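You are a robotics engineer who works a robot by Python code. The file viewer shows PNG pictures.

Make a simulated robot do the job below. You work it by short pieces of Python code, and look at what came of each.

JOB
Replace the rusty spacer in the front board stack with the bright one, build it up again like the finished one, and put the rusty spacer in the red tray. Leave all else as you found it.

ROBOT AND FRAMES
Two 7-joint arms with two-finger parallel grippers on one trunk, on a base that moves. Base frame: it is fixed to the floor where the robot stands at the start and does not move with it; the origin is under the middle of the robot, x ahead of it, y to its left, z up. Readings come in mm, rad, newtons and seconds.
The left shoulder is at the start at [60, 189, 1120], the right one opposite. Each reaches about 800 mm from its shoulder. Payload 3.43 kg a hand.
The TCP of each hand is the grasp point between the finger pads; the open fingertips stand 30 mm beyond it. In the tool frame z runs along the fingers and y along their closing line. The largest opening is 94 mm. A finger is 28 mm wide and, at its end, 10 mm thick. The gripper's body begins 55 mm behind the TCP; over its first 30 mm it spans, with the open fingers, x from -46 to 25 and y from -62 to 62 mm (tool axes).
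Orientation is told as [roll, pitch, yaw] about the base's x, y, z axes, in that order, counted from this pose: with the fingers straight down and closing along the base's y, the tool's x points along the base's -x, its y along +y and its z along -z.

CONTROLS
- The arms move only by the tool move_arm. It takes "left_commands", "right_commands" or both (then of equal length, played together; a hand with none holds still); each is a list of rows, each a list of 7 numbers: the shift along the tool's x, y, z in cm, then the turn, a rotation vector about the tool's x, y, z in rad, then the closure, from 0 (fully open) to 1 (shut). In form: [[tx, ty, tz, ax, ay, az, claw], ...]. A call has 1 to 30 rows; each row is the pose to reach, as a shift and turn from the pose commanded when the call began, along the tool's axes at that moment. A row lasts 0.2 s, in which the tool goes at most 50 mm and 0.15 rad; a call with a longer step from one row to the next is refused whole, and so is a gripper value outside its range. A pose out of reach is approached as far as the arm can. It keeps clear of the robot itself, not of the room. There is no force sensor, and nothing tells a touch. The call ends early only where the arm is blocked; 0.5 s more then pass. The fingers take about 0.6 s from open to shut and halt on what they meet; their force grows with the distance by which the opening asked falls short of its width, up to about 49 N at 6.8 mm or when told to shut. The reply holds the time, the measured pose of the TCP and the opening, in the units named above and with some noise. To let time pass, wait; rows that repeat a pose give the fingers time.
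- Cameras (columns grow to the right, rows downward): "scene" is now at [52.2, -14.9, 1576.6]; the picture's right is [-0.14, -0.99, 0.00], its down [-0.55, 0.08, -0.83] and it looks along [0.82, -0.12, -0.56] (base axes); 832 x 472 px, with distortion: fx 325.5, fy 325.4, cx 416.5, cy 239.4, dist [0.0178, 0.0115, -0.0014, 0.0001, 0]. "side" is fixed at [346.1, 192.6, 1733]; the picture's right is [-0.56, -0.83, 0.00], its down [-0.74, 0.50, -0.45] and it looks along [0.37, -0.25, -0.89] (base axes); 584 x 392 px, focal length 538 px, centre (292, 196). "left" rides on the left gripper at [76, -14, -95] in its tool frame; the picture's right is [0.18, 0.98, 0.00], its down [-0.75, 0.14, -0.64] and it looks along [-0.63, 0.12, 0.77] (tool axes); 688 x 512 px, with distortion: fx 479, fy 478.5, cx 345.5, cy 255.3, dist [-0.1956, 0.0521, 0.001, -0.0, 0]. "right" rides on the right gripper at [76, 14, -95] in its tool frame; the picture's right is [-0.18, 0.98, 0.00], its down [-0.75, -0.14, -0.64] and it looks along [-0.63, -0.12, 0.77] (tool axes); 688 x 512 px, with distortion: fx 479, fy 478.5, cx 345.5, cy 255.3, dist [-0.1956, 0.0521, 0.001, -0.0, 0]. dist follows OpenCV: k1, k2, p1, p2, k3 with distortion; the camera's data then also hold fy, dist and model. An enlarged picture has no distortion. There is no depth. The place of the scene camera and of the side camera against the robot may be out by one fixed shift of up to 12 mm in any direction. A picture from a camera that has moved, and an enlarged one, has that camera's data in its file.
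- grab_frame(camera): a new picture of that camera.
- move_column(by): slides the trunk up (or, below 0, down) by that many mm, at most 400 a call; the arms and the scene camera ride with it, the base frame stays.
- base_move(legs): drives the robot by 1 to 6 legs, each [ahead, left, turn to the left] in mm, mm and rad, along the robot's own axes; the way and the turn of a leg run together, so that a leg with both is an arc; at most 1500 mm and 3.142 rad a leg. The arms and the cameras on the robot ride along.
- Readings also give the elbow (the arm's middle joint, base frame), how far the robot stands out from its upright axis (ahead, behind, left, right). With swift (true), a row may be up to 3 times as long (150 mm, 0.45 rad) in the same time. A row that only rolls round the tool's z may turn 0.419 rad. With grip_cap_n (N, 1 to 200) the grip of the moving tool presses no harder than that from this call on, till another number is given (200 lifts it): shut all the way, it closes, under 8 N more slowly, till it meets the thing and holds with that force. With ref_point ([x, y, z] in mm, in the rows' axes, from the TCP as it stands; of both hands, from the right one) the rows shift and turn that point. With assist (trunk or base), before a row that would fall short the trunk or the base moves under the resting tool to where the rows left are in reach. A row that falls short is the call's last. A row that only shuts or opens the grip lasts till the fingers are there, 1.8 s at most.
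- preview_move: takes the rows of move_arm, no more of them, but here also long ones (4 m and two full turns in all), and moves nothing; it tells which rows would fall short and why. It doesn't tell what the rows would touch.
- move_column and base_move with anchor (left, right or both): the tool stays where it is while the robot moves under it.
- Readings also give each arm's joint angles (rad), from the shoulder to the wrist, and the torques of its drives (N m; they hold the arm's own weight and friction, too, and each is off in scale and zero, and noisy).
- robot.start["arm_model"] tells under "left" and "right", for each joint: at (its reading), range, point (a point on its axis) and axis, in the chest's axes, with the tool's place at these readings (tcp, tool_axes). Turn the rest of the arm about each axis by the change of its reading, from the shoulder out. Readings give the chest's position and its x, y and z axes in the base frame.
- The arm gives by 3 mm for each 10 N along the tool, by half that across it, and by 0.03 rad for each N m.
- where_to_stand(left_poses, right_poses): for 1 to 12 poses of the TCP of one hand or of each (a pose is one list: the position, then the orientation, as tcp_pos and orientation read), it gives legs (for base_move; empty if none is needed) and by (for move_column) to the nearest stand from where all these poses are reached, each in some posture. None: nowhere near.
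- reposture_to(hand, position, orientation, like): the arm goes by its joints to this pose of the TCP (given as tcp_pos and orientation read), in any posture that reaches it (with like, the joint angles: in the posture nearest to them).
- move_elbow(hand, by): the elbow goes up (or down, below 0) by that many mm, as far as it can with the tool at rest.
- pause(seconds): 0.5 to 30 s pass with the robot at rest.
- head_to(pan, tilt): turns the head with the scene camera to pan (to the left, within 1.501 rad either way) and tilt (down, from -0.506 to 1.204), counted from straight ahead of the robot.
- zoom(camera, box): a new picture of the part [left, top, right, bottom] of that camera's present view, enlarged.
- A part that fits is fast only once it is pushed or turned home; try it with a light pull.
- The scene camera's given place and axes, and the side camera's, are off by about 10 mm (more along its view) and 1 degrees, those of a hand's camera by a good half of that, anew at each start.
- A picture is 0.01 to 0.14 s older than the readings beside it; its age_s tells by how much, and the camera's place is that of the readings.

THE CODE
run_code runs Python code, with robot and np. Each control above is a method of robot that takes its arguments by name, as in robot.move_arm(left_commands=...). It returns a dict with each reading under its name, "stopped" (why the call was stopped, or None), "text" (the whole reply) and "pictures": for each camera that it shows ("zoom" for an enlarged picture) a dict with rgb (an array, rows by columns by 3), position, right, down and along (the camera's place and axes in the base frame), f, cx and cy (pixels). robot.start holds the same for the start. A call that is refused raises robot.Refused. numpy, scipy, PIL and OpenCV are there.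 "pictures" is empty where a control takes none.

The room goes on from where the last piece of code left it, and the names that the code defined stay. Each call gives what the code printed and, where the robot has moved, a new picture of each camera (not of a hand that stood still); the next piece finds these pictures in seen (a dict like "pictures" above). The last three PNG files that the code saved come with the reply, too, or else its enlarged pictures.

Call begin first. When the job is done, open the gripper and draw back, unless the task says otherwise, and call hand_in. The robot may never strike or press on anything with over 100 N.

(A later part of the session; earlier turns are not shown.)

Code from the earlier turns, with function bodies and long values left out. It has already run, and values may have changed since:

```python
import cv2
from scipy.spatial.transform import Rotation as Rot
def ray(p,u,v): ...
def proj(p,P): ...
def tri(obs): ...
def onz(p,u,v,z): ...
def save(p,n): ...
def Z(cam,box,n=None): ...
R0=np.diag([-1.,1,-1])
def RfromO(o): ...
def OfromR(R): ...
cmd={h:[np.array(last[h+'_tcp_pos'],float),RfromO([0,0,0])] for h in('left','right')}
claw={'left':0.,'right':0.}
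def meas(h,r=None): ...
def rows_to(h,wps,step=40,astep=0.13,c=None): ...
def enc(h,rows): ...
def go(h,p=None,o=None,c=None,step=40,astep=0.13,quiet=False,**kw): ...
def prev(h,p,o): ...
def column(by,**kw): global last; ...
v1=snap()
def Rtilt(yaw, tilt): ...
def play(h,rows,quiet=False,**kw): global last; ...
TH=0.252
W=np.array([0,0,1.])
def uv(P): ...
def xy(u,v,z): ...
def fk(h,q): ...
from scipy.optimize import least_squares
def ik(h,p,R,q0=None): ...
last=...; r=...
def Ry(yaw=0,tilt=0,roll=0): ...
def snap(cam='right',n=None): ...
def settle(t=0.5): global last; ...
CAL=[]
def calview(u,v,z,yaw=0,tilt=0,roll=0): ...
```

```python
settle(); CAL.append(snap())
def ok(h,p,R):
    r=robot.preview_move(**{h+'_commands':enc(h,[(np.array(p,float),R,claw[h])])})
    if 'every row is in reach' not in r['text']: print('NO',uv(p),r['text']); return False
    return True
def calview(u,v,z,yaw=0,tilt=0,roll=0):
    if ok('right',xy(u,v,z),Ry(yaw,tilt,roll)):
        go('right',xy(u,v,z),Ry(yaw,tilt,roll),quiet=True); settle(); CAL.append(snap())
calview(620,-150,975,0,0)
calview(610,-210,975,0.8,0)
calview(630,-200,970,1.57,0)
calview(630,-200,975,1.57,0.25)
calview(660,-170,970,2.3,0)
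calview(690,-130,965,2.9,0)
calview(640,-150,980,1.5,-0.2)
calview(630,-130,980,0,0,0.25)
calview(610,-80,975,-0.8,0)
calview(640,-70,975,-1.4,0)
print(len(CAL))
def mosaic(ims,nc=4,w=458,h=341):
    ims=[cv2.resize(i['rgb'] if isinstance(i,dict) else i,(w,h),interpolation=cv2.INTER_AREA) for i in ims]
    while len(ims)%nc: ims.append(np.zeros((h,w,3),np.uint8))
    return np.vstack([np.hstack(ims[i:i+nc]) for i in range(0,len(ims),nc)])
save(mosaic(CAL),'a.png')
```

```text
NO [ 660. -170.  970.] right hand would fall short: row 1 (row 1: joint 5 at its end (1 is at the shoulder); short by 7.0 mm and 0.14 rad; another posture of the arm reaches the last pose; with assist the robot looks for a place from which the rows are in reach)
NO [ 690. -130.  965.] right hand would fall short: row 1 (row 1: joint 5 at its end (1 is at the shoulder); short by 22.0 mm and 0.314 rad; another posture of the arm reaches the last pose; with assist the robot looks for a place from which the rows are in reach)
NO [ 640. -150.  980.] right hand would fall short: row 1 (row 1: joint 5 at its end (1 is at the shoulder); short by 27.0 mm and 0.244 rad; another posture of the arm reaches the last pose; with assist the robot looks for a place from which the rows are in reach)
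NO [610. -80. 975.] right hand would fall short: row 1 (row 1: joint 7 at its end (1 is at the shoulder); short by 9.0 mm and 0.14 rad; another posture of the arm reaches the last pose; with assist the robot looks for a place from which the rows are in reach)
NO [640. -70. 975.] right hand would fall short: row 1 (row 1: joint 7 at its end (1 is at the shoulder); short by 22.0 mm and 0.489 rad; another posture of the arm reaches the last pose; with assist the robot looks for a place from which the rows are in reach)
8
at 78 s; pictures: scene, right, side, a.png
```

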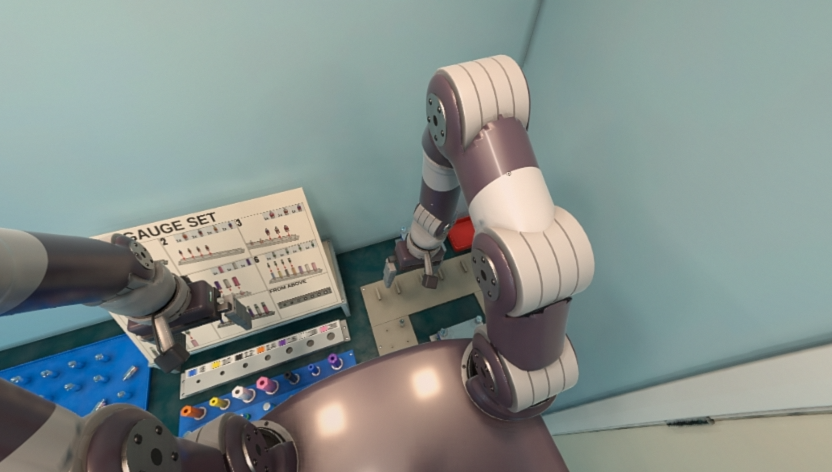

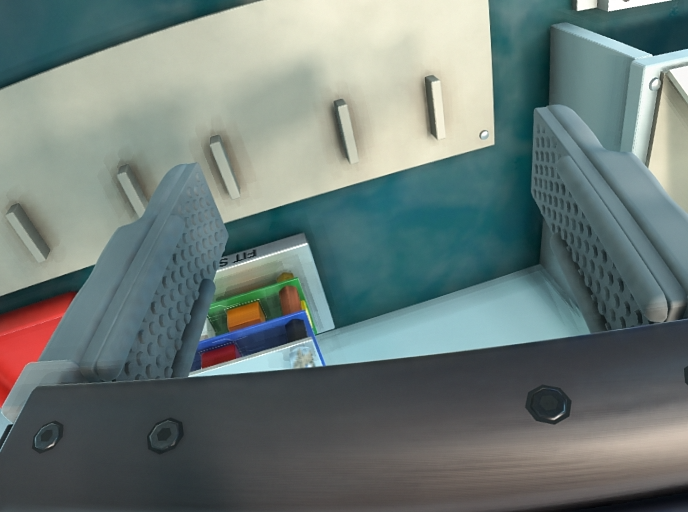

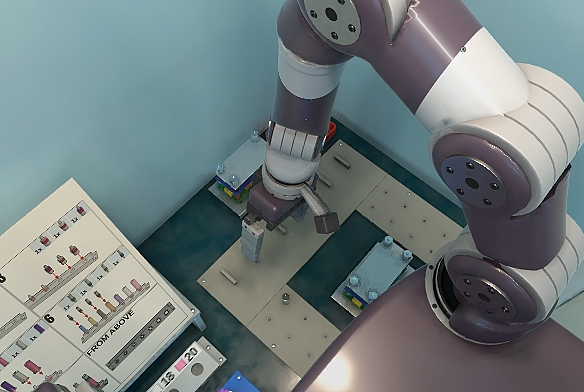

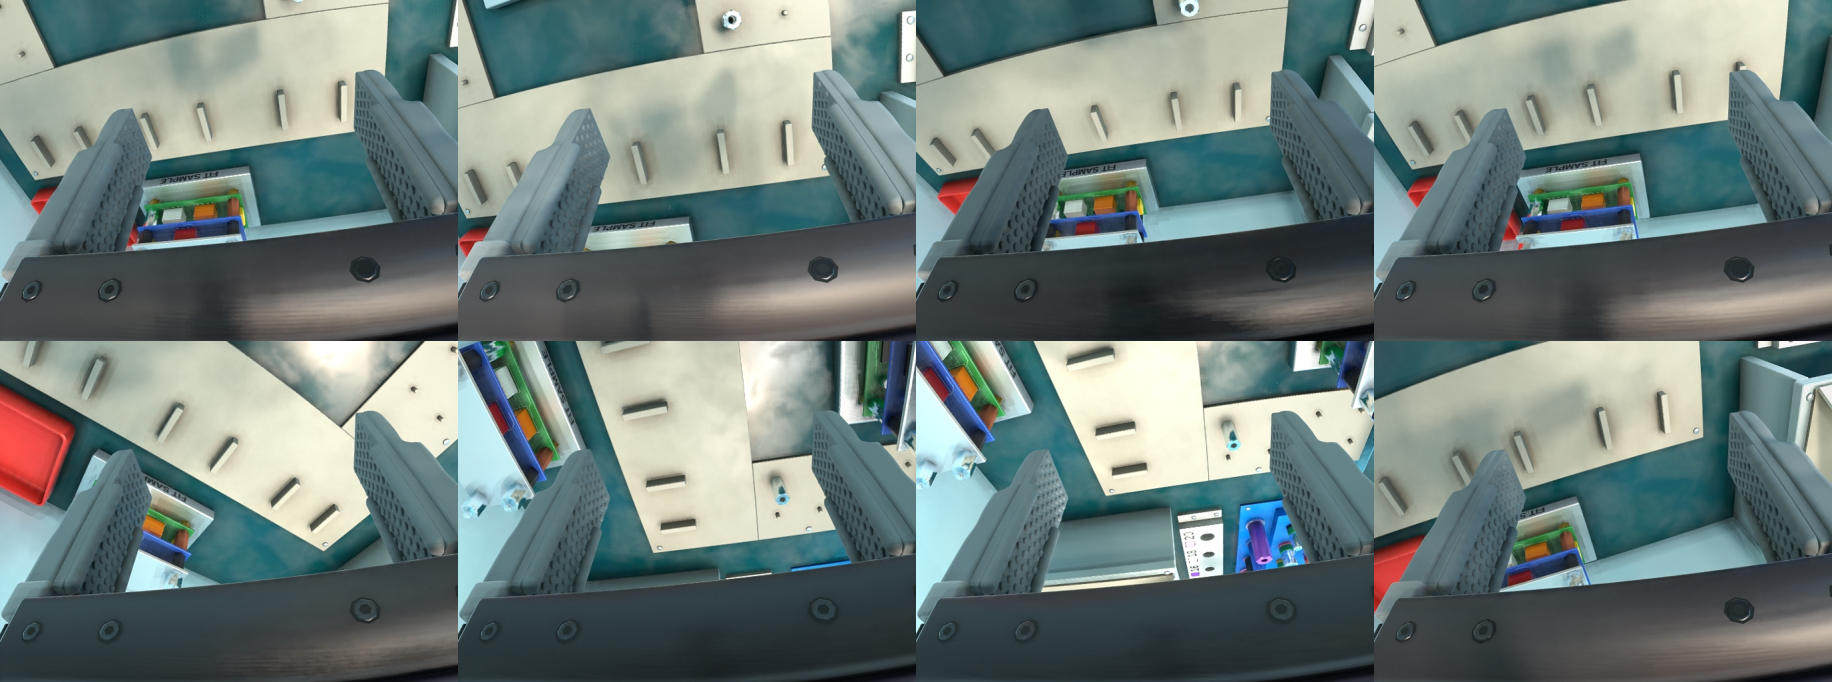

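```python
print(last['right_joint angles'],uv(last['right_elbow']))
print(ok('right',xy(660,-170,1000),Ry()))
go('right',xy(660,-170,1000),Ry()); print(last['right_joint angles'])
```

```text
[-0.021, 0.417, 0.459, 2.136, -1.995, -0.274, 2.046] [ 558.66 -181.22 1441.9 ]
NO [ 660. -170. 1000.] right hand would fall short: row 1 (row 1: joint 5 at its end (1 is at the shoulder); short by 12.0 mm and 0.052 rad; another posture of the arm reaches the last pose; with assist the robot looks for a place from which the rows are in reach)
False
STOPPED None
t: 79.2
left_tcp_pos: [498.5, 376.3, 1117.3]
left_orientation: [0.0, 0.002, 0.258]
left_gripper_width: 93.8
left_joint angles: [0.209, -0.007, 0.168, 2.41, 0.0, 0.572, -0.209]
left_joint torques: [0.21, -5.58, -8.38, -3.49, -0.02, 0.07, 0.01]
left_elbow: [339.6, 293.4, 1531.8]
right_tcp_pos: [671.9, 7.0, 994.0]
right_orientation: [0.059, -0.002, 0.249]
right_gripper_width: 94.1
right_joint angles: [-0.044, 0.66, -0.052, 2.342, -2.841, -0.195, 2.899]
right_joint torques: [-1.04, -10.6, -6.79, -3.34, 0.09, -0.1, 0.06]
right_elbow: [591.9, -27.9, 1459.1]
right hand out of reach, approached as far as the arm can: row 2 (row 2: joint 5 at its end (1 is at the shoulder); short by 12.0 mm and 0.052 rad)
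right joints allow a turn about the tool's z of: [0.0, -5.934]
trunk travel left (down, up): [-795.0, 195.0]
robot x, y, heading: [278.0, 72.1, 0.259]
stands out: [409.0, 238.0, 299.0, 260.0]
chest position: [280.3, 73.8, 1221.9]
chest axes: [[0.9668, 0.2556, -0.0007], [-0.2556, 0.9668, -0.0001], [0.0007, 0.0003, 1.0]]
head pan, tilt: [-0.353, 1.002]
Traceback (most recent call last):
  File "code24", line 4, in <module>
    go('right',xy(660,-170,1000),Ry()); print(last['right_joint angles'])
    ~~^^^^^^^^^^^^^^^^^^^^^^^^^^^^^^^^
  File "code4", line 40, in go
    return play(h,rows_to(h,[(p,R)],step,astep,c),quiet,**kw)
  File "code16", line 10, in play
    print('STOPPED',r['stopped']); print(r['text']); cmd[h]=[p,R]; raise RuntimeError('stopped')
                                                                   ^^^^^^^^^^^^^^^^^^^^^^^^^^^^^
RuntimeError: stopped
at 79 s; pictures: scene, right, side
```

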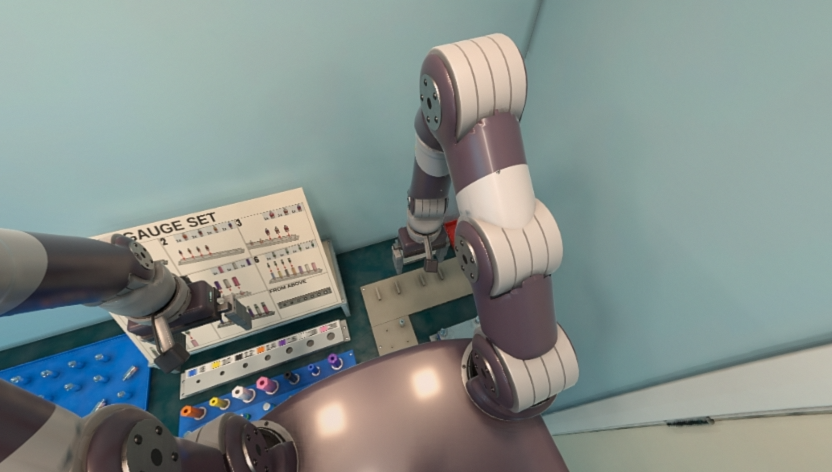

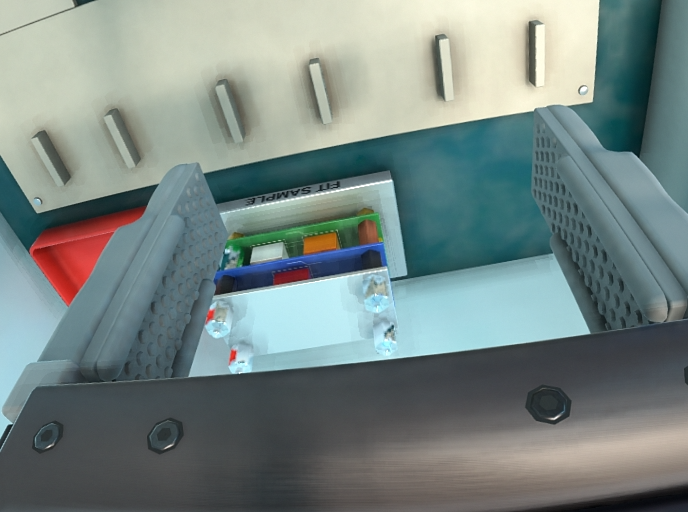

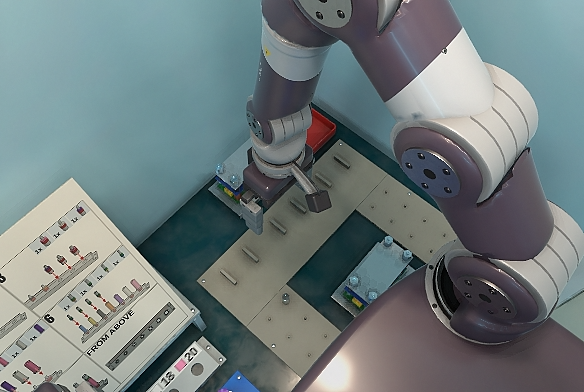

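```python
def go(h,p=None,o=None,c=None,step=40,astep=0.13,quiet=False,check=True,**kw):
    p=cmd[h][0] if p is None else np.array(p,float)
    R=cmd[h][1] if o is None else (o if np.ndim(o)==2 else RfromO(o))
    if check and (np.linalg.norm(p-cmd[h][0])>15 or np.linalg.norm(R-cmd[h][1])>0.05):
        if not ok(h,p,R): raise RuntimeError('not in reach')
    return play(h,rows_to(h,[(p,R)],step,astep,c),quiet,**kw)
def repost(h,p,R,like):
    global last
    r=robot.reposture_to(hand=h,position=[float(x) for x in p],orientation=[float(x) for x in OfromR(R)],like=[float(x) for x in like]); last=r
    print(r['stopped'],r[h+'_joint angles']); cmd[h]=[np.array(p,float),R]; print(meas(h)[0]-p)
repost('right',xy(650,-180,1040),Ry(),[0,0.1,0.45,2.2,0,0.4,0])
```

```text
None [-0.021, 0.295, 0.284, 2.159, -0.005, 0.405, 0.03]
[-0.05  1.54 -1.7 ]
at 83 s; pictures: scene, right, side
```

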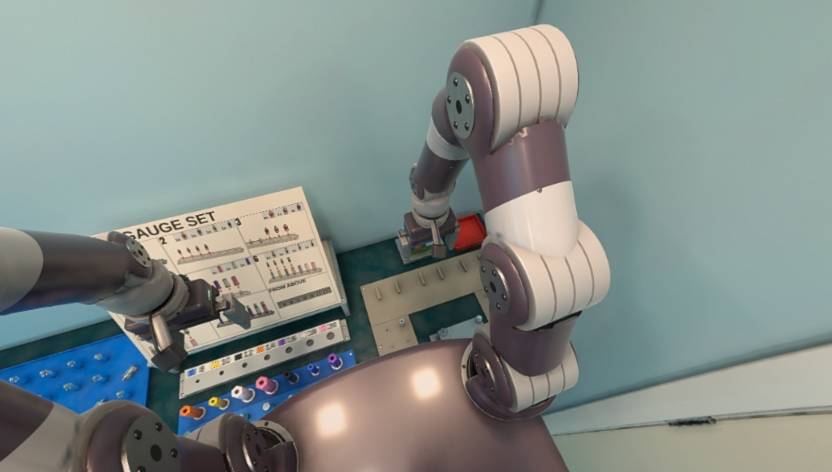

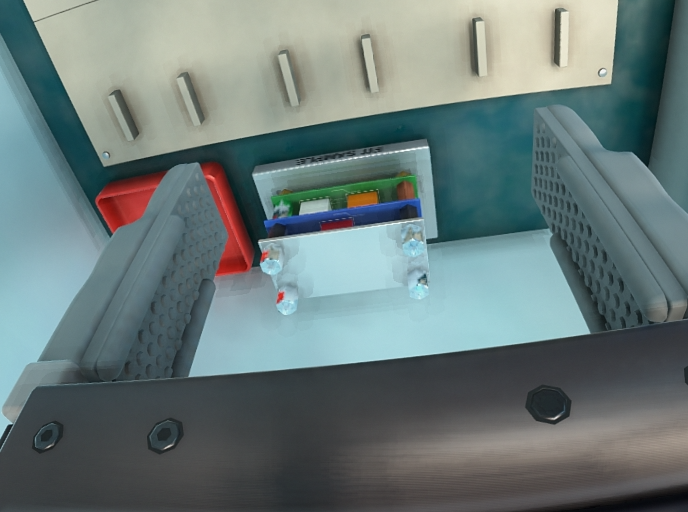

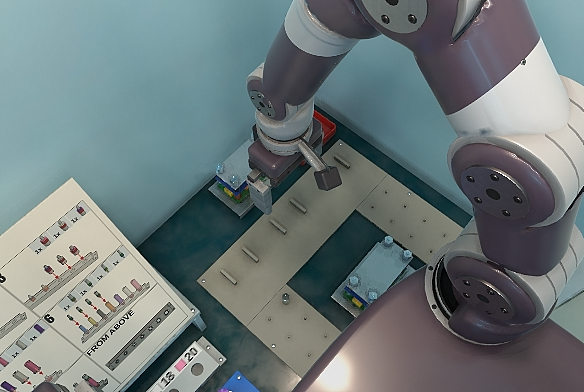

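```python
settle(); CAL.append(snap())
calview(660,-170,990,0,0.25)
calview(660,-150,990,0,0)
calview(650,-90,985,-0.8,0)
calview(660,-80,985,-1.4,0)
calview(670,-150,985,0.8,0)
calview(680,-170,980,2.3,0)
calview(700,-130,975,2.9,0)
print(last['right_joint angles'])
calview(680,-170,990,1.57,0)
print(len(CAL)); save(mosaic(CAL[8:]),'a.png')
```

```text
[-0.157, 0.607, 0.218, 1.972, -0.012, 0.346, -2.724]
17
at 104 s; pictures: scene, right, side, a.png
```

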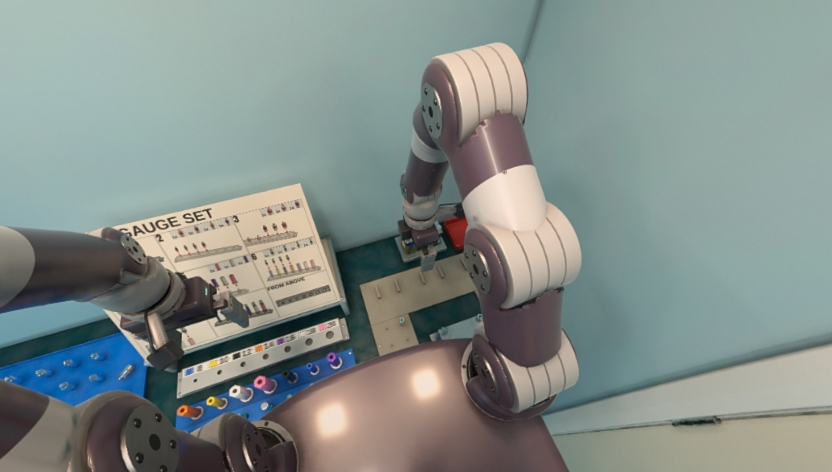

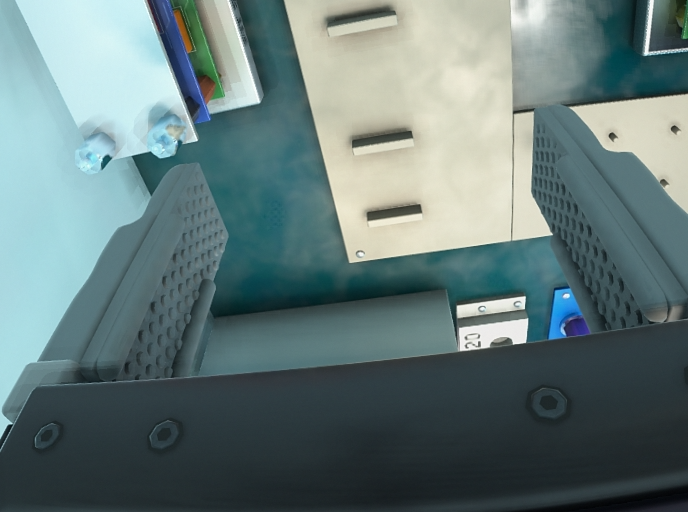

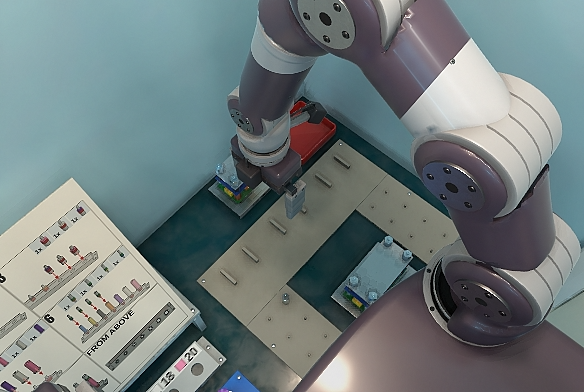

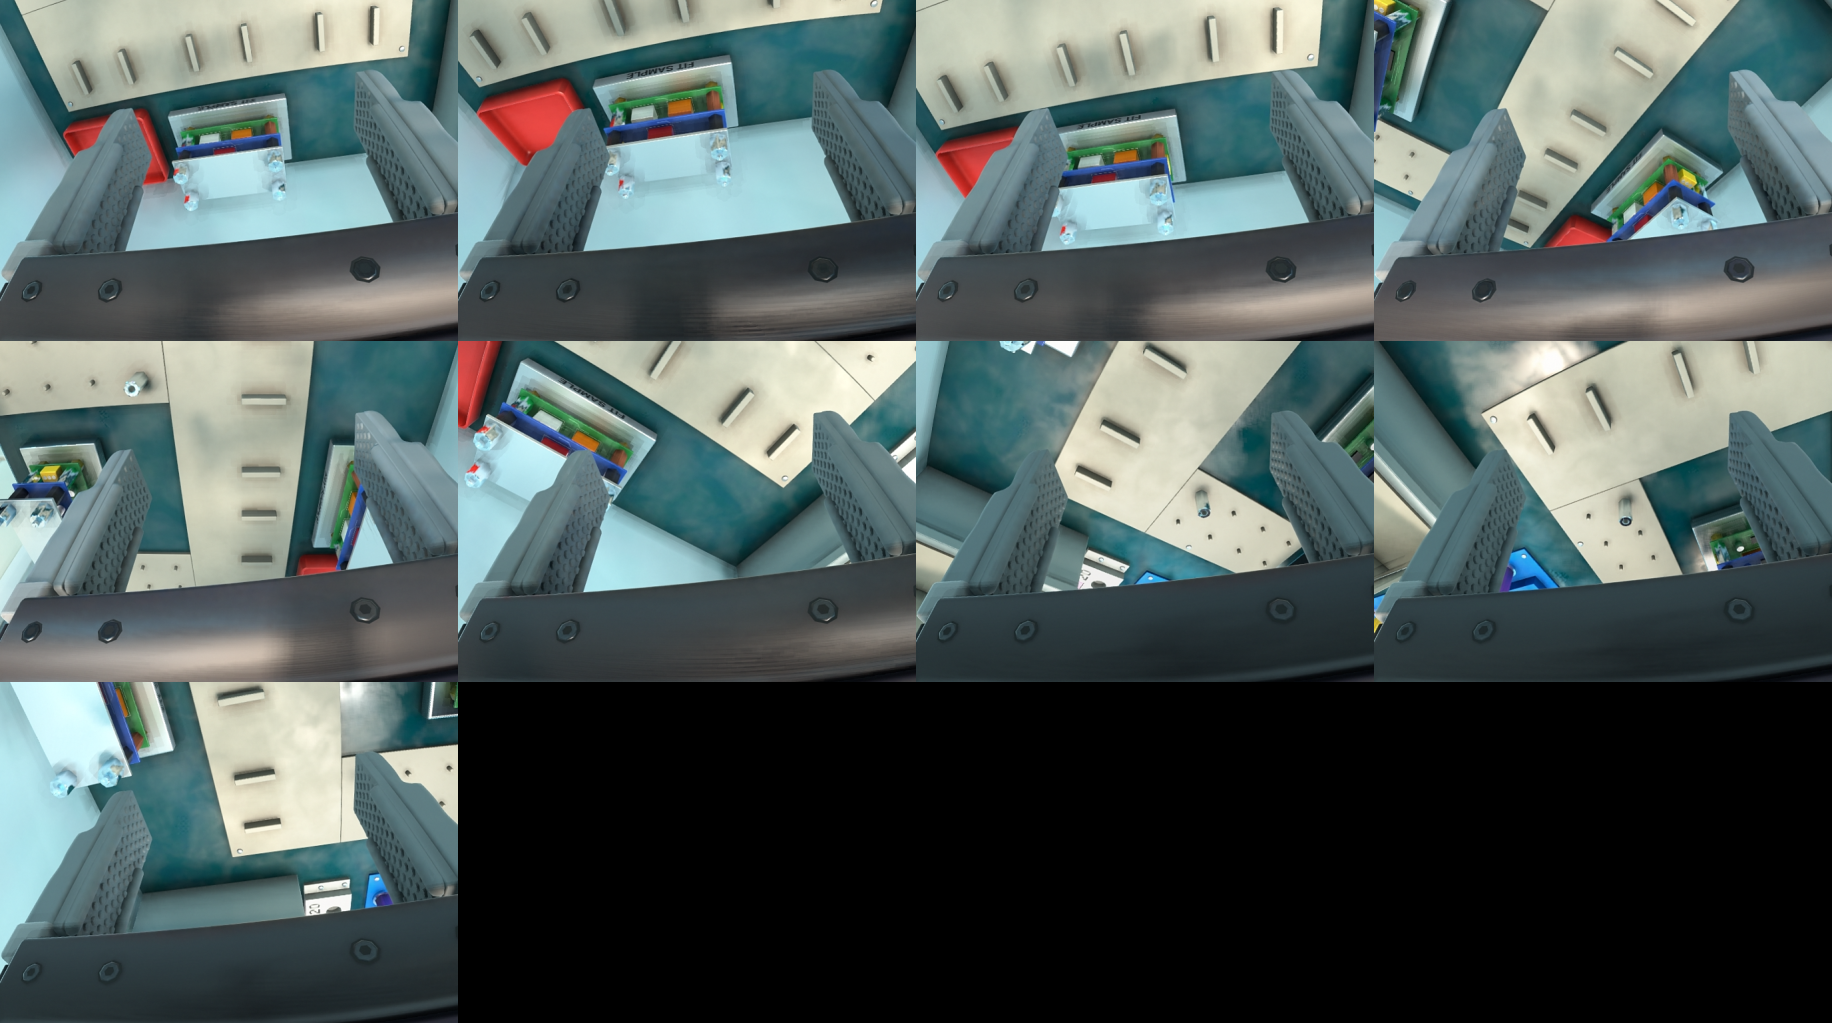

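```python
go('right',xy(660,-180,1000),Ry(),quiet=True)
p=CAL[8]
for n,a in [('rearL',(612,84)),('rearR',(103,167))]: print(n,uv(onz(p,*a,799)))
p=CAL[2]
for n,a in [('innerL',(361,38)),('innerR',(44,115))]: print(n,uv(onz(p,*a,799)))
print(uv(onz(v1,203,26,799)),uv(onz(v1,79,64,799)))
p=CAL[8]; P,R=p['tcp']; print(R.T@(p['position']-P),R.T@p['right'],R.T@p['down'],R.T@p['along'])
p=CAL[14]; P,R=p['tcp']; print(R.T@(p['position']-P),R.T@p['right'],R.T@p['down'],R.T@p['along'])
```

```text
rearL [720.03  11.   799.  ]
rearR [ 718.99 -399.91  799.  ]
innerL [ 595.97 -100.22  799.  ]
innerR [ 596.82 -298.42  799.  ]
[ 415.21 -295.1   799.  ] [ 416.23 -397.3   799.  ]
[ 75.77  14.27 -94.33] [-0.19  0.98  0.  ] [-0.75 -0.14 -0.64] [-0.63 -0.12  0.77]
[ 76.7   14.89 -93.86] [-0.18  0.98 -0.  ] [-0.75 -0.14 -0.64] [-0.63 -0.12  0.77]
at 106 s; pictures: scene, right, side
```

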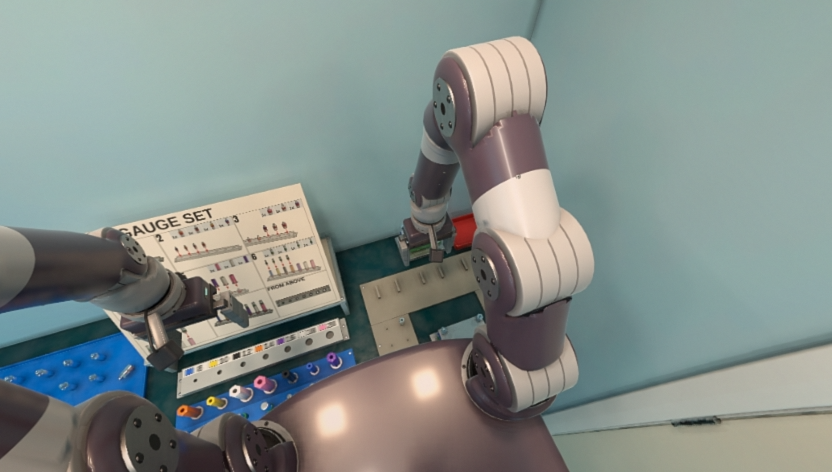

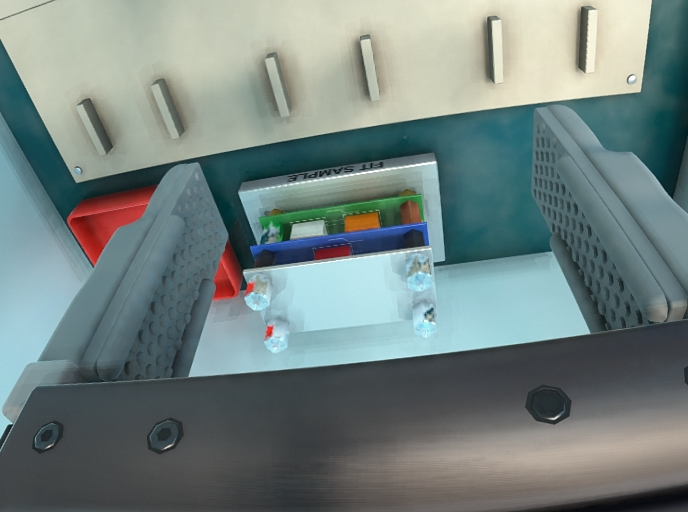

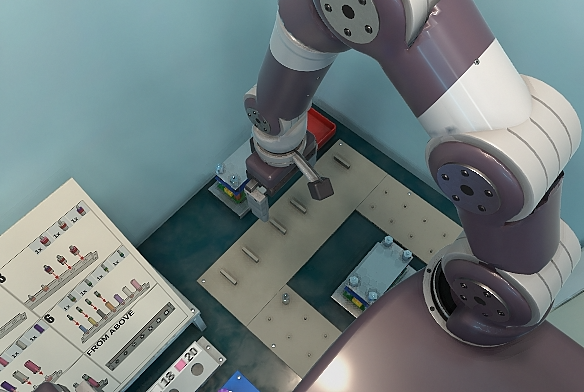

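```python
from scipy.ndimage import map_coordinates, gaussian_filter
def camR(p): return np.stack([p['right'],p['down'],p['along']],1)
def corr(p,d):
    q=dict(p); Rc=camR(p); q['position']=np.array(p['position'])+Rc@d[:3]
    R2=Rc@Rot.from_rotvec(d[3:6]).as_matrix(); q['right'],q['down'],q['along']=R2.T; return q
mask=np.ones((512,688),np.uint8)
cv2.fillPoly(mask,[np.array([(0,360),(105,225),(140,205),(165,158),(205,155),(235,235),(200,370),(570,325),(525,195),(528,98),(575,98),(615,143),(645,148),(688,200),(688,512),(0,512)])],0)
def matlines(m):
    th,z,ur,vL,vR,ui,viL,viR=m
    Uu=np.array([np.cos(th),np.sin(th),0]);Vv=np.array([-np.sin(th),np.cos(th),0])
    f=lambda u,v:u*Uu+v*Vv+z*W
    # (a,b,inward normal)
    return [(f(ur,vR+5),f(ur,vL-5),-Uu),(f(430,vL),f(ur-5,vL),-Vv),(f(430,vR),f(ur-5,vR),Vv),(f(ui,viR+5),f(ui,viL-5),Uu),(f(430,viL),f(ui-5,viL),Vv),(f(430,viR),f(ui-5,viR),-Vv)]
def detect(d,m,rng):
    obs=[]
    for i,p in enumerate(CAL):
        q=corr(p,d); im=p['rgb'].astype(float); g=gaussian_filter(im[...,0],0.7)
        for j,(a,b,n) in enumerate(matlines(m)):
            for t in np.linspace(0,1,int(np.linalg.norm(b-a)/6)):
                X=a+(b-a)*t
                dd=X-q['position']
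                if dd@q['along']<50 or np.hypot(dd@q['right'],dd@q['down'])/(dd@q['along'])>1.0: continue
                x,x1,x2=proj(q,[X,X+(b-a)*1e-3,X+n])
                if not(12<x[0]<676 and 12<x[1]<500) or not mask[int(x[1]),int(x[0])]: continue
                tt=(x1-x)/np.linalg.norm(x1-x); nn=np.array([-tt[1],tt[0]]); nn*=np.sign(nn@(x2-x))
                s=np.arange(-rng-3,rng+3.01,0.25); pts=x+s[:,None]*nn
                pr=np.mean([map_coordinates(g,[pts[:,1]+k*tt[1],pts[:,0]+k*tt[0]],order=1,mode='nearest') for k in(-1,0,1)],0)
                gr=np.gradient(pr); k=np.argmax(gr[12:-12])+12
                pin=(x+(s[k]+3)*nn).astype(int); pout=(x+(s[k]-5)*nn).astype(int)
                try: ci=im[pin[1],pin[0]]; co=im[pout[1],pout[0]]
                except: continue
                if gr[k]<7 or ci[0]<150 or ci[0]<ci[2]+3 or co[0]>100 or co[1]<co[0]+8: continue
                w=np.clip(gr[k-4:k+5],0,None); sk=(w*s[k-4:k+5]).sum()/w.sum()
                obs.append((i,j,*(x+sk*nn)))
    return obs
def fit(obs,d,m,perview=False):
    loc=np.array([camR(CAL[int(i)]).T@ray(CAL[int(i)],u,v)[1] for i,j,u,v in obs]); I=np.array([o[0] for o in obs]); J=np.array([o[1] for o in obs])
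    def f(x):
        L=matlines(x[6:14]); res=np.zeros(len(obs)); 
        for i in set(I):
            q=corr(CAL[i],x[:6]+(x[14+6*i:20+6*i] if perview else 0)); Rc=camR(q)
            for j in set(J[I==i]):
                a,b,n=L[j]; N=np.cross(a-q['position'],b-q['position']); N/=np.linalg.norm(N); s=(I==i)&(J==j)
                res[s]=479*(loc[s]@(Rc.T@N))
        if perview: res=np.r_[res,(x[14:].reshape(-1,6)/np.array([.3,.3,.3,.001,.001,.001])).ravel()]
        return res
    x0=np.r_[d,m,np.zeros(6*len(CAL) if perview else 0)]
    s=least_squares(f,x0,loss='soft_l1',f_scale=0.5,x_scale='jac'); r=s.fun[:len(obs)]
    print(len(obs),'med',np.median(abs(r)),'rms',r.std(),'d',s.x[:3],s.x[3:6]*1000,'m',np.round(s.x[6],4),s.x[7:14])
    return s.x[:6],s.x[6:14],s,I
d=np.zeros(6); m=np.array([TH,799,719.5,11,-399,596,-100,-298])
for rng in (14,6,3):
    obs=detect(d,m,rng); d,m,s,I=fit(obs,d,m)
print([ (i,int((I==i).sum()),round(float(np.median(abs(s.fun[I==i]))),2)) for i in sorted(set(I))])
d2,m2,s2,I=fit(obs,d,m,True)
print(np.sqrt(np.diag(np.linalg.inv(s2.jac.T@s2.jac)))[:14])
```

```text
1155 med 0.3750649398507442 rms 0.6291633457966975 d [-3.43  5.38  7.34] [  9.68 -20.96  -6.97] m 0.2493 [ 805.48  719.55   -6.18 -405.76  597.16 -106.98 -303.82]
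1286 med 0.3965608695834384 rms 0.6689449525615473 d [-3.44  5.28  6.97] [  8.48 -20.91  -7.78] m 0.2501 [ 805.98  719.35   -6.96 -406.45  597.   -108.01 -304.28]
1287 med 0.40971553757258383 rms 0.6696807724998248 d [-3.4   5.29  6.94] [  8.44 -21.03  -7.74] m 0.25 [ 806.    719.36   -6.89 -406.45  597.01 -107.95 -304.23]
[(np.int64(0), 88, 0.15), (np.int64(1), 79, 1.64), (np.int64(2), 78, 0.46), (np.int64(3), 85, 0.17), (np.int64(4), 81, 0.47), (np.int64(5), 72, 0.47), (np.int64(6), 77, 0.18), (np.int64(7), 68, 0.29), (np.int64(8), 85, 0.32), (np.int64(9), 66, 0.43), (np.int64(10), 53, 0.62), (np.int64(11), 94, 0.15), (np.int64(12), 108, 0.91), (np.int64(13), 49, 0.23), (np.int64(14), 67, 0.93), (np.int64(15), 77, 0.07), (np.int64(16), 60, 0.1)]
1287 med 0.07596386046033886 rms 0.12431836328136321 d [-3.08  4.96  6.4 ] [  7.42 -22.96  -5.37] m 0.2466 [ 805.7   719.94   -4.35 -404.51  597.17 -105.87 -302.67]
[0.64 1.09 1.33 0.   0.   0.   0.   1.72 0.55 2.39 2.83 0.63 2.36 2.57]
at 106 s; pictures: none, as the robot has not moved
```

```python
print(np.round(s2.x[14:].reshape(-1,6)*np.array([1,1,1,1e3,1e3,1e3]),2))
T=[]
for p in CAL:
    P,R=p['tcp']; T.append(np.r_[R.T@(p['position']-P),Rot.from_matrix(R.T@camR(p)).as_rotvec()])
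T=np.array(T); print(T.mean(0),T.std(0)*np.array([1,1,1,1e3,1e3,1e3]))
Rtc=Rot.from_rotvec(T[:,3:].mean(0)).as_matrix(); ptc=T[:,:3].mean(0)
def toolcam(p,dd):
    q=dict(p); P,R=p['tcp']
    Rz=camR(p); return q
pt=dict(CAL[0]); pt['position']=ptc; pt['right'],pt['down'],pt['along']=Rtc.T
def ony(p,u,v,y):
    o,dd=ray(p,u,v); return o+dd*(y-o[1])/dd[1]
for dd in (np.zeros(6),d,d2):
    q=corr(pt,dd); print(q['position'],[ony(q,*a) for a in [(197,165,-47),(228,238,-47),(535,107,47),(532,192,47)]])
p=snap(); a=cv2.resize(p['rgb'][130:330,110:280],None,fx=4,fy=4,interpolation=cv2.INTER_CUBIC); b=cv2.resize(p['rgb'][80:280,500:670],None,fx=4,fy=4,interpolation=cv2.INTER_CUBIC); save(np.hstack([a,b]),'a.png')
```

```text
[[-0.11  0.02  0.04  0.09 -0.66  0.04]
 [ 0.08 -0.48 -0.71  2.06  0.26  0.03]
 [-0.04 -0.18 -0.48  0.32 -0.39  0.17]
 [-0.15 -0.02  0.07 -0.01 -1.2   0.35]
 [-0.15  0.02  0.21  0.07 -0.49 -0.42]
 [ 0.17 -0.16  0.05  0.79  0.44  0.05]
 [-0.43  0.06 -0.01 -0.09 -0.6  -0.62]
 [ 0.08  0.14  0.03 -0.55  0.27  0.31]
 [ 0.01 -0.2   0.09  0.47  0.    0.77]
 [-0.01 -0.13 -0.04  0.46  0.04 -0.15]
 [ 0.19  0.26 -0.14 -0.42  0.75 -0.1 ]
 [ 0.07 -0.12 -0.04  0.33  0.31  1.21]
 [ 0.25  0.2   0.18 -2.7   0.86 -0.01]
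 [-0.04  0.03  0.01 -0.09  0.03 -1.55]
 [-0.08  0.11 -0.03 -1.5  -0.28 -0.08]
 [ 0.07  0.15  0.02 -0.51  0.28  0.04]
 [-0.05  0.03 -0.   -0.09 -0.08 -0.24]]
[ 76.23  14.24 -94.78  -0.51  -0.61   1.68] [0.8  0.78 0.69 1.23 1.52 0.87]
[ 76.23  14.24 -94.78] [array([ 11.7 , -47.  ,  40.18]), array([-19.23, -47.  ,  40.49]), array([31.39, 47.  ,  0.04]), array([ 9.73, 47.  , -0.42])]
[ 68.5    9.32 -92.86] [array([ 13.84, -47.  ,  24.97]), array([-12.94, -47.  ,  25.12]), array([14.41, 47.  , 25.33]), array([-12.68,  47.  ,  25.7 ])]
[ 69.02   9.75 -93.07] [array([ 14.17, -47.  ,  25.21]), array([-12.6 , -47.  ,  25.16]), array([15.06, 47.  , 24.3 ]), array([-12.04,  47.  ,  24.89])]
at 106 s; pictures: a.png
```

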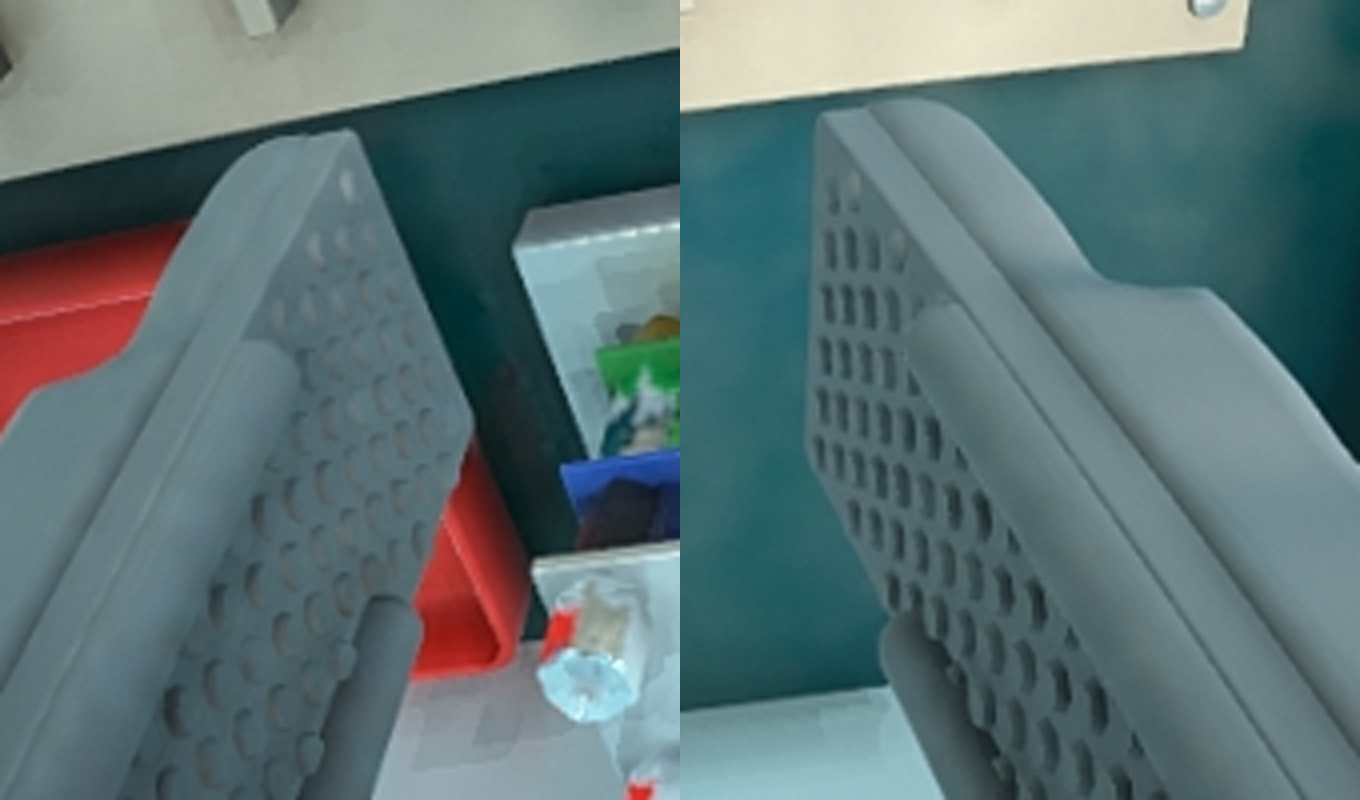

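```python
def grip(h,c,n=3,**kw):
    p,R=cmd[h]; return play(h,[(p,R,c)]*n,quiet=True,**kw)
def cw(w): return float(np.clip(1-w/94.,0,1))
FV=[]
for w in (94,60,30,14):
    r=grip('right',cw(w)); p=snap(); FV.append((r['right_gripper_width'],p)); print(r['right_gripper_width'])
def crop(p,c,half=25,k=8,mark=None):
    im=p['rgb'] if isinstance(p,dict) else p
    M=np.array([[k,0,(half-c[0])*k],[0,k,(half-c[1])*k]],float)
    o=cv2.warpAffine(im,M,(2*half*k,2*half*k),flags=cv2.INTER_CUBIC)
    cv2.drawMarker(o,(half*k,half*k),(255,0,0),cv2.MARKER_CROSS,14,1)
    return o
q=corr(pt,d); ims=[]; PR=[]
for w,p in FV:
    for X in ([13.8,-w/2,25],[-12.9,-w/2,25],[14.4,w/2,25.3],[-12.7,w/2,25.7]):
        c=proj(q,X)[0]; PR.append(c); ims.append(crop(p,c,16,8))
save(mosaic(ims,4,256,256),'a.png')
```

```text
94.1
60.3
30.1
13.9
at 110 s; pictures: scene, right, side, a.png
```

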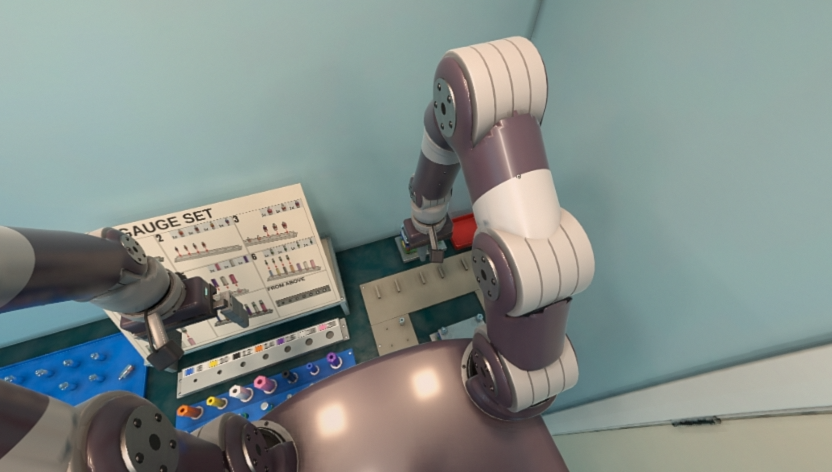

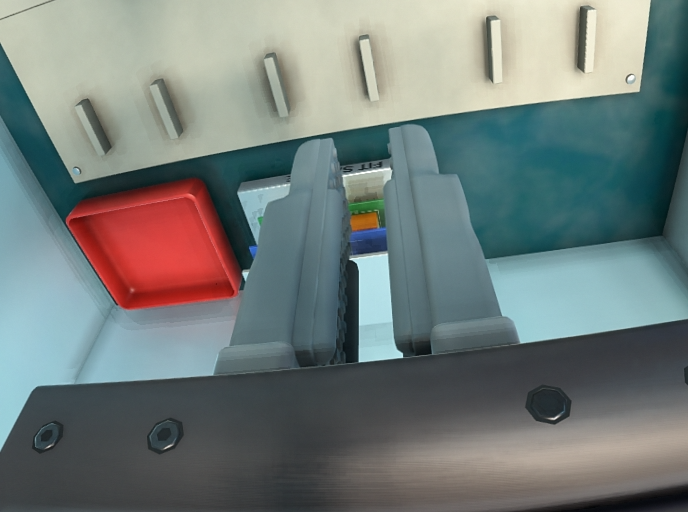

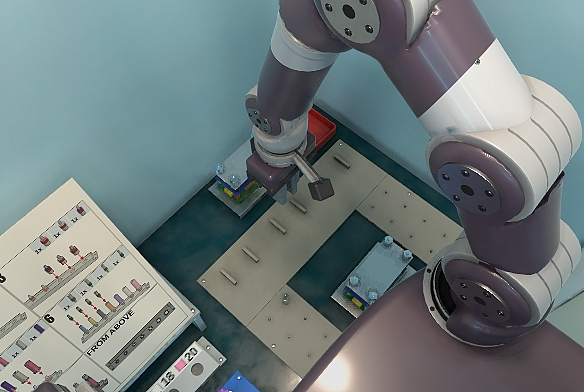

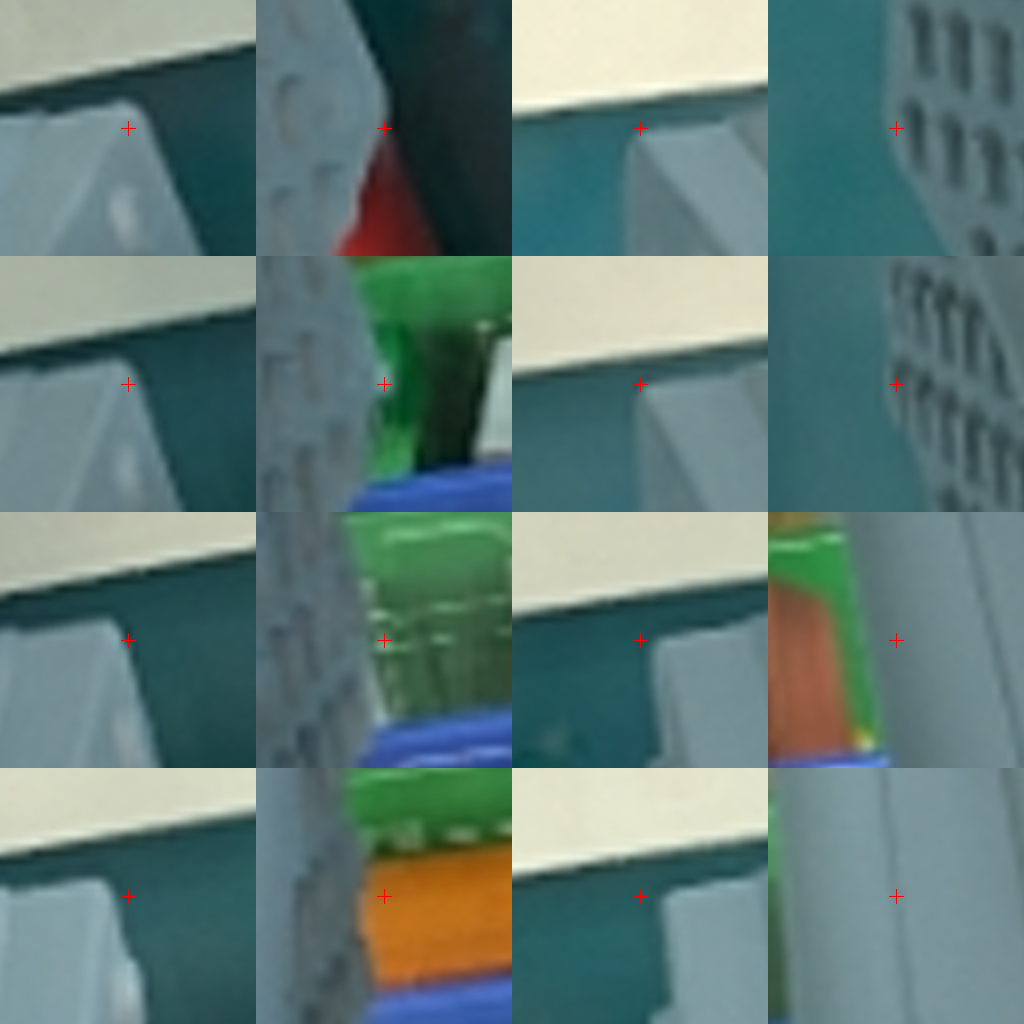

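```python
offs={0:(.4,-3.75),1:(.75,-2.9),2:(-1.25,1.25),3:(-1,2.75),4:(-.25,-3.25),5:(-.5,-2.4),6:(0,.25),7:(-1,2),8:(-1.9,-2.75),10:(1.6,.1),12:(-2.9,-2.1),14:(2.9,-.4)}
FO=[(FV[k//4][0],k%4,PR[k]+np.array(o)) for k,o in offs.items()]
loc=np.array([camR(CAL[int(i)]).T@ray(CAL[int(i)],u,v)[1] for i,j,u,v in obs]); I=np.array([o[0] for o in obs]); J=np.array([o[1] for o in obs])
def jf(x,fixz):
    L=matlines(x[6:14]); res=np.zeros(len(obs)); pv=x[18:].reshape(-1,6)
    for i in set(I):
        q=corr(CAL[i],x[:6]+pv[i]); Rc=camR(q)
        for j in set(J[I==i]):
            a,b,n=L[j]; N=np.cross(a-q['position'],b-q['position']); N/=np.linalg.norm(N); s=(I==i)&(J==j)
            res[s]=479*(loc[s]@(Rc.T@N))
    xn,xf,zt,g=x[14:18]; q=corr(pt,x[:6]); fr=[]
    for w,k,c in FO:
        X=[xn if k%2==0 else xf,(w/2+g)*(-1 if k<2 else 1),zt]; fr+=list((proj(q,X)[0]-c)*(2 if k%2==0 else .7))
    return np.r_[res*1.5,fr,(pv/np.array([.25,.25,.25,.001,.001,.001])).ravel(),(zt-30)*fixz,(xn+xf)*fixz*.3]
for fixz in (0,3):
    s3=least_squares(jf,np.r_[d2,m2,14,-13,27,1,s2.x[14:]],args=(fixz,),x_scale='jac'); x=s3.x
    print('cost',s3.cost,'d',x[:3],x[3:6]*1e3,'m',np.round(x[6],4),x[7:14],'f',x[14:18],corr(pt,x[:6])['position']); print(s3.fun[len(obs):len(obs)+24])
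    if fixz==0: xfree=x
```

```text
cost 56.18927919962912 d [-3.32  4.17  7.04] [  7.02 -20.21 -10.29] m 0.2525 [ 804.47  719.21   -8.05 -408.75  596.33 -109.7  -306.57] f [ 13.54 -14.37  29.27   0.86] [ 69.26   9.55 -92.07]
[ 0.95  1.17  0.25  0.88 -0.26 -1.39 -0.09 -0.96 -0.51  0.9   0.18  0.75  0.52 -0.16  0.88 -0.68  0.02  0.58  0.3  -0.64  0.45 -0.36 -0.73 -0.08]
cost 56.76109274530076 d [-3.33  3.72  7.45] [  6.9  -20.15 -10.33] m 0.2525 [ 803.84  719.2    -8.05 -408.82  596.3  -109.72 -306.63] f [ 13.59 -14.29  29.9    0.86] [ 69.34   9.55 -91.47]
[ 0.99  1.12  0.23  0.8  -0.3  -1.37 -0.1  -1.03 -0.5   0.86  0.16  0.68  0.52 -0.16  0.87 -0.75  0.    0.56  0.33 -0.65  0.42 -0.37 -0.69 -0.1 ]
at 110 s; pictures: none, as the robot has not moved
```

```python
DC=x[:6].copy(); ZM=x[7]
qc=corr(pt,DC); Rtc_c=camR(qc); ptc_c=qc['position']
def fix(p):
    q=corr(p,DC); R=camR(p)@Rtc.T; q['T']=(np.array(p['position'])-R@ptc,R); return q
def S(n=None):
    return fix(snap('right',n))
def ZZ(X,half=40,n=None,ref=None):
    ref=ref or S(); c=proj(ref,X)[0]; hw=half*688/512
    c=[np.clip(c[0],hw,688-hw),np.clip(c[1],half,512-half)]
    p=Z('right',[c[0]-hw,c[1]-half,c[0]+hw,c[1]+half],n)
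    assert np.allclose(p['along'],corr(ref,np.r_[0,0,0,-DC[3:]])['along'],atol=5e-3),(p['along'],ref['along'])
    return fix(p)
grip('right',0)
RODS={'FL':(765,-172),'FR':(764,-264),'BL':(803,-172),'BR':(802,-264)}
SV=[]
def survey(u,v,z,yaw=0,tilt=0):
    go('right',xy(u,v,z),Ry(yaw,tilt),quiet=True); settle(); ref=S(); d_={'ref':ref}
    for k,(a,b) in RODS.items(): d_[k]=ZZ(xy(a,b,910),43,ref=ref)
    SV.append(d_)
survey(745,-215,975,0,0)
print({k:v for k,v in SV[0]['FL'].items() if k!='rgb'})
save(mosaic([SV[0][k] for k in RODS],2,688,512),'a.png')
```

```text
{'position': array([ 706.24,  -32.4 , 1066.95]), 'right': array([-0.06,  1.  , -0.02]), 'down': array([0.77, 0.06, 0.63]), 'along': array([ 0.63,  0.02, -0.77]), 'f': 2597.2, 'cx': -498.7, 'cy': 809.0, 'age_s': 0.075, 'T': (array([775.37, -24.15, 975.21]), array([[-0.97, -0.25, -0.  ],
       [-0.25,  0.97, -0.  ],
       [ 0.  ,  0.  , -1.  ]]))}
at 113 s; pictures: scene, right, side, a.png
```

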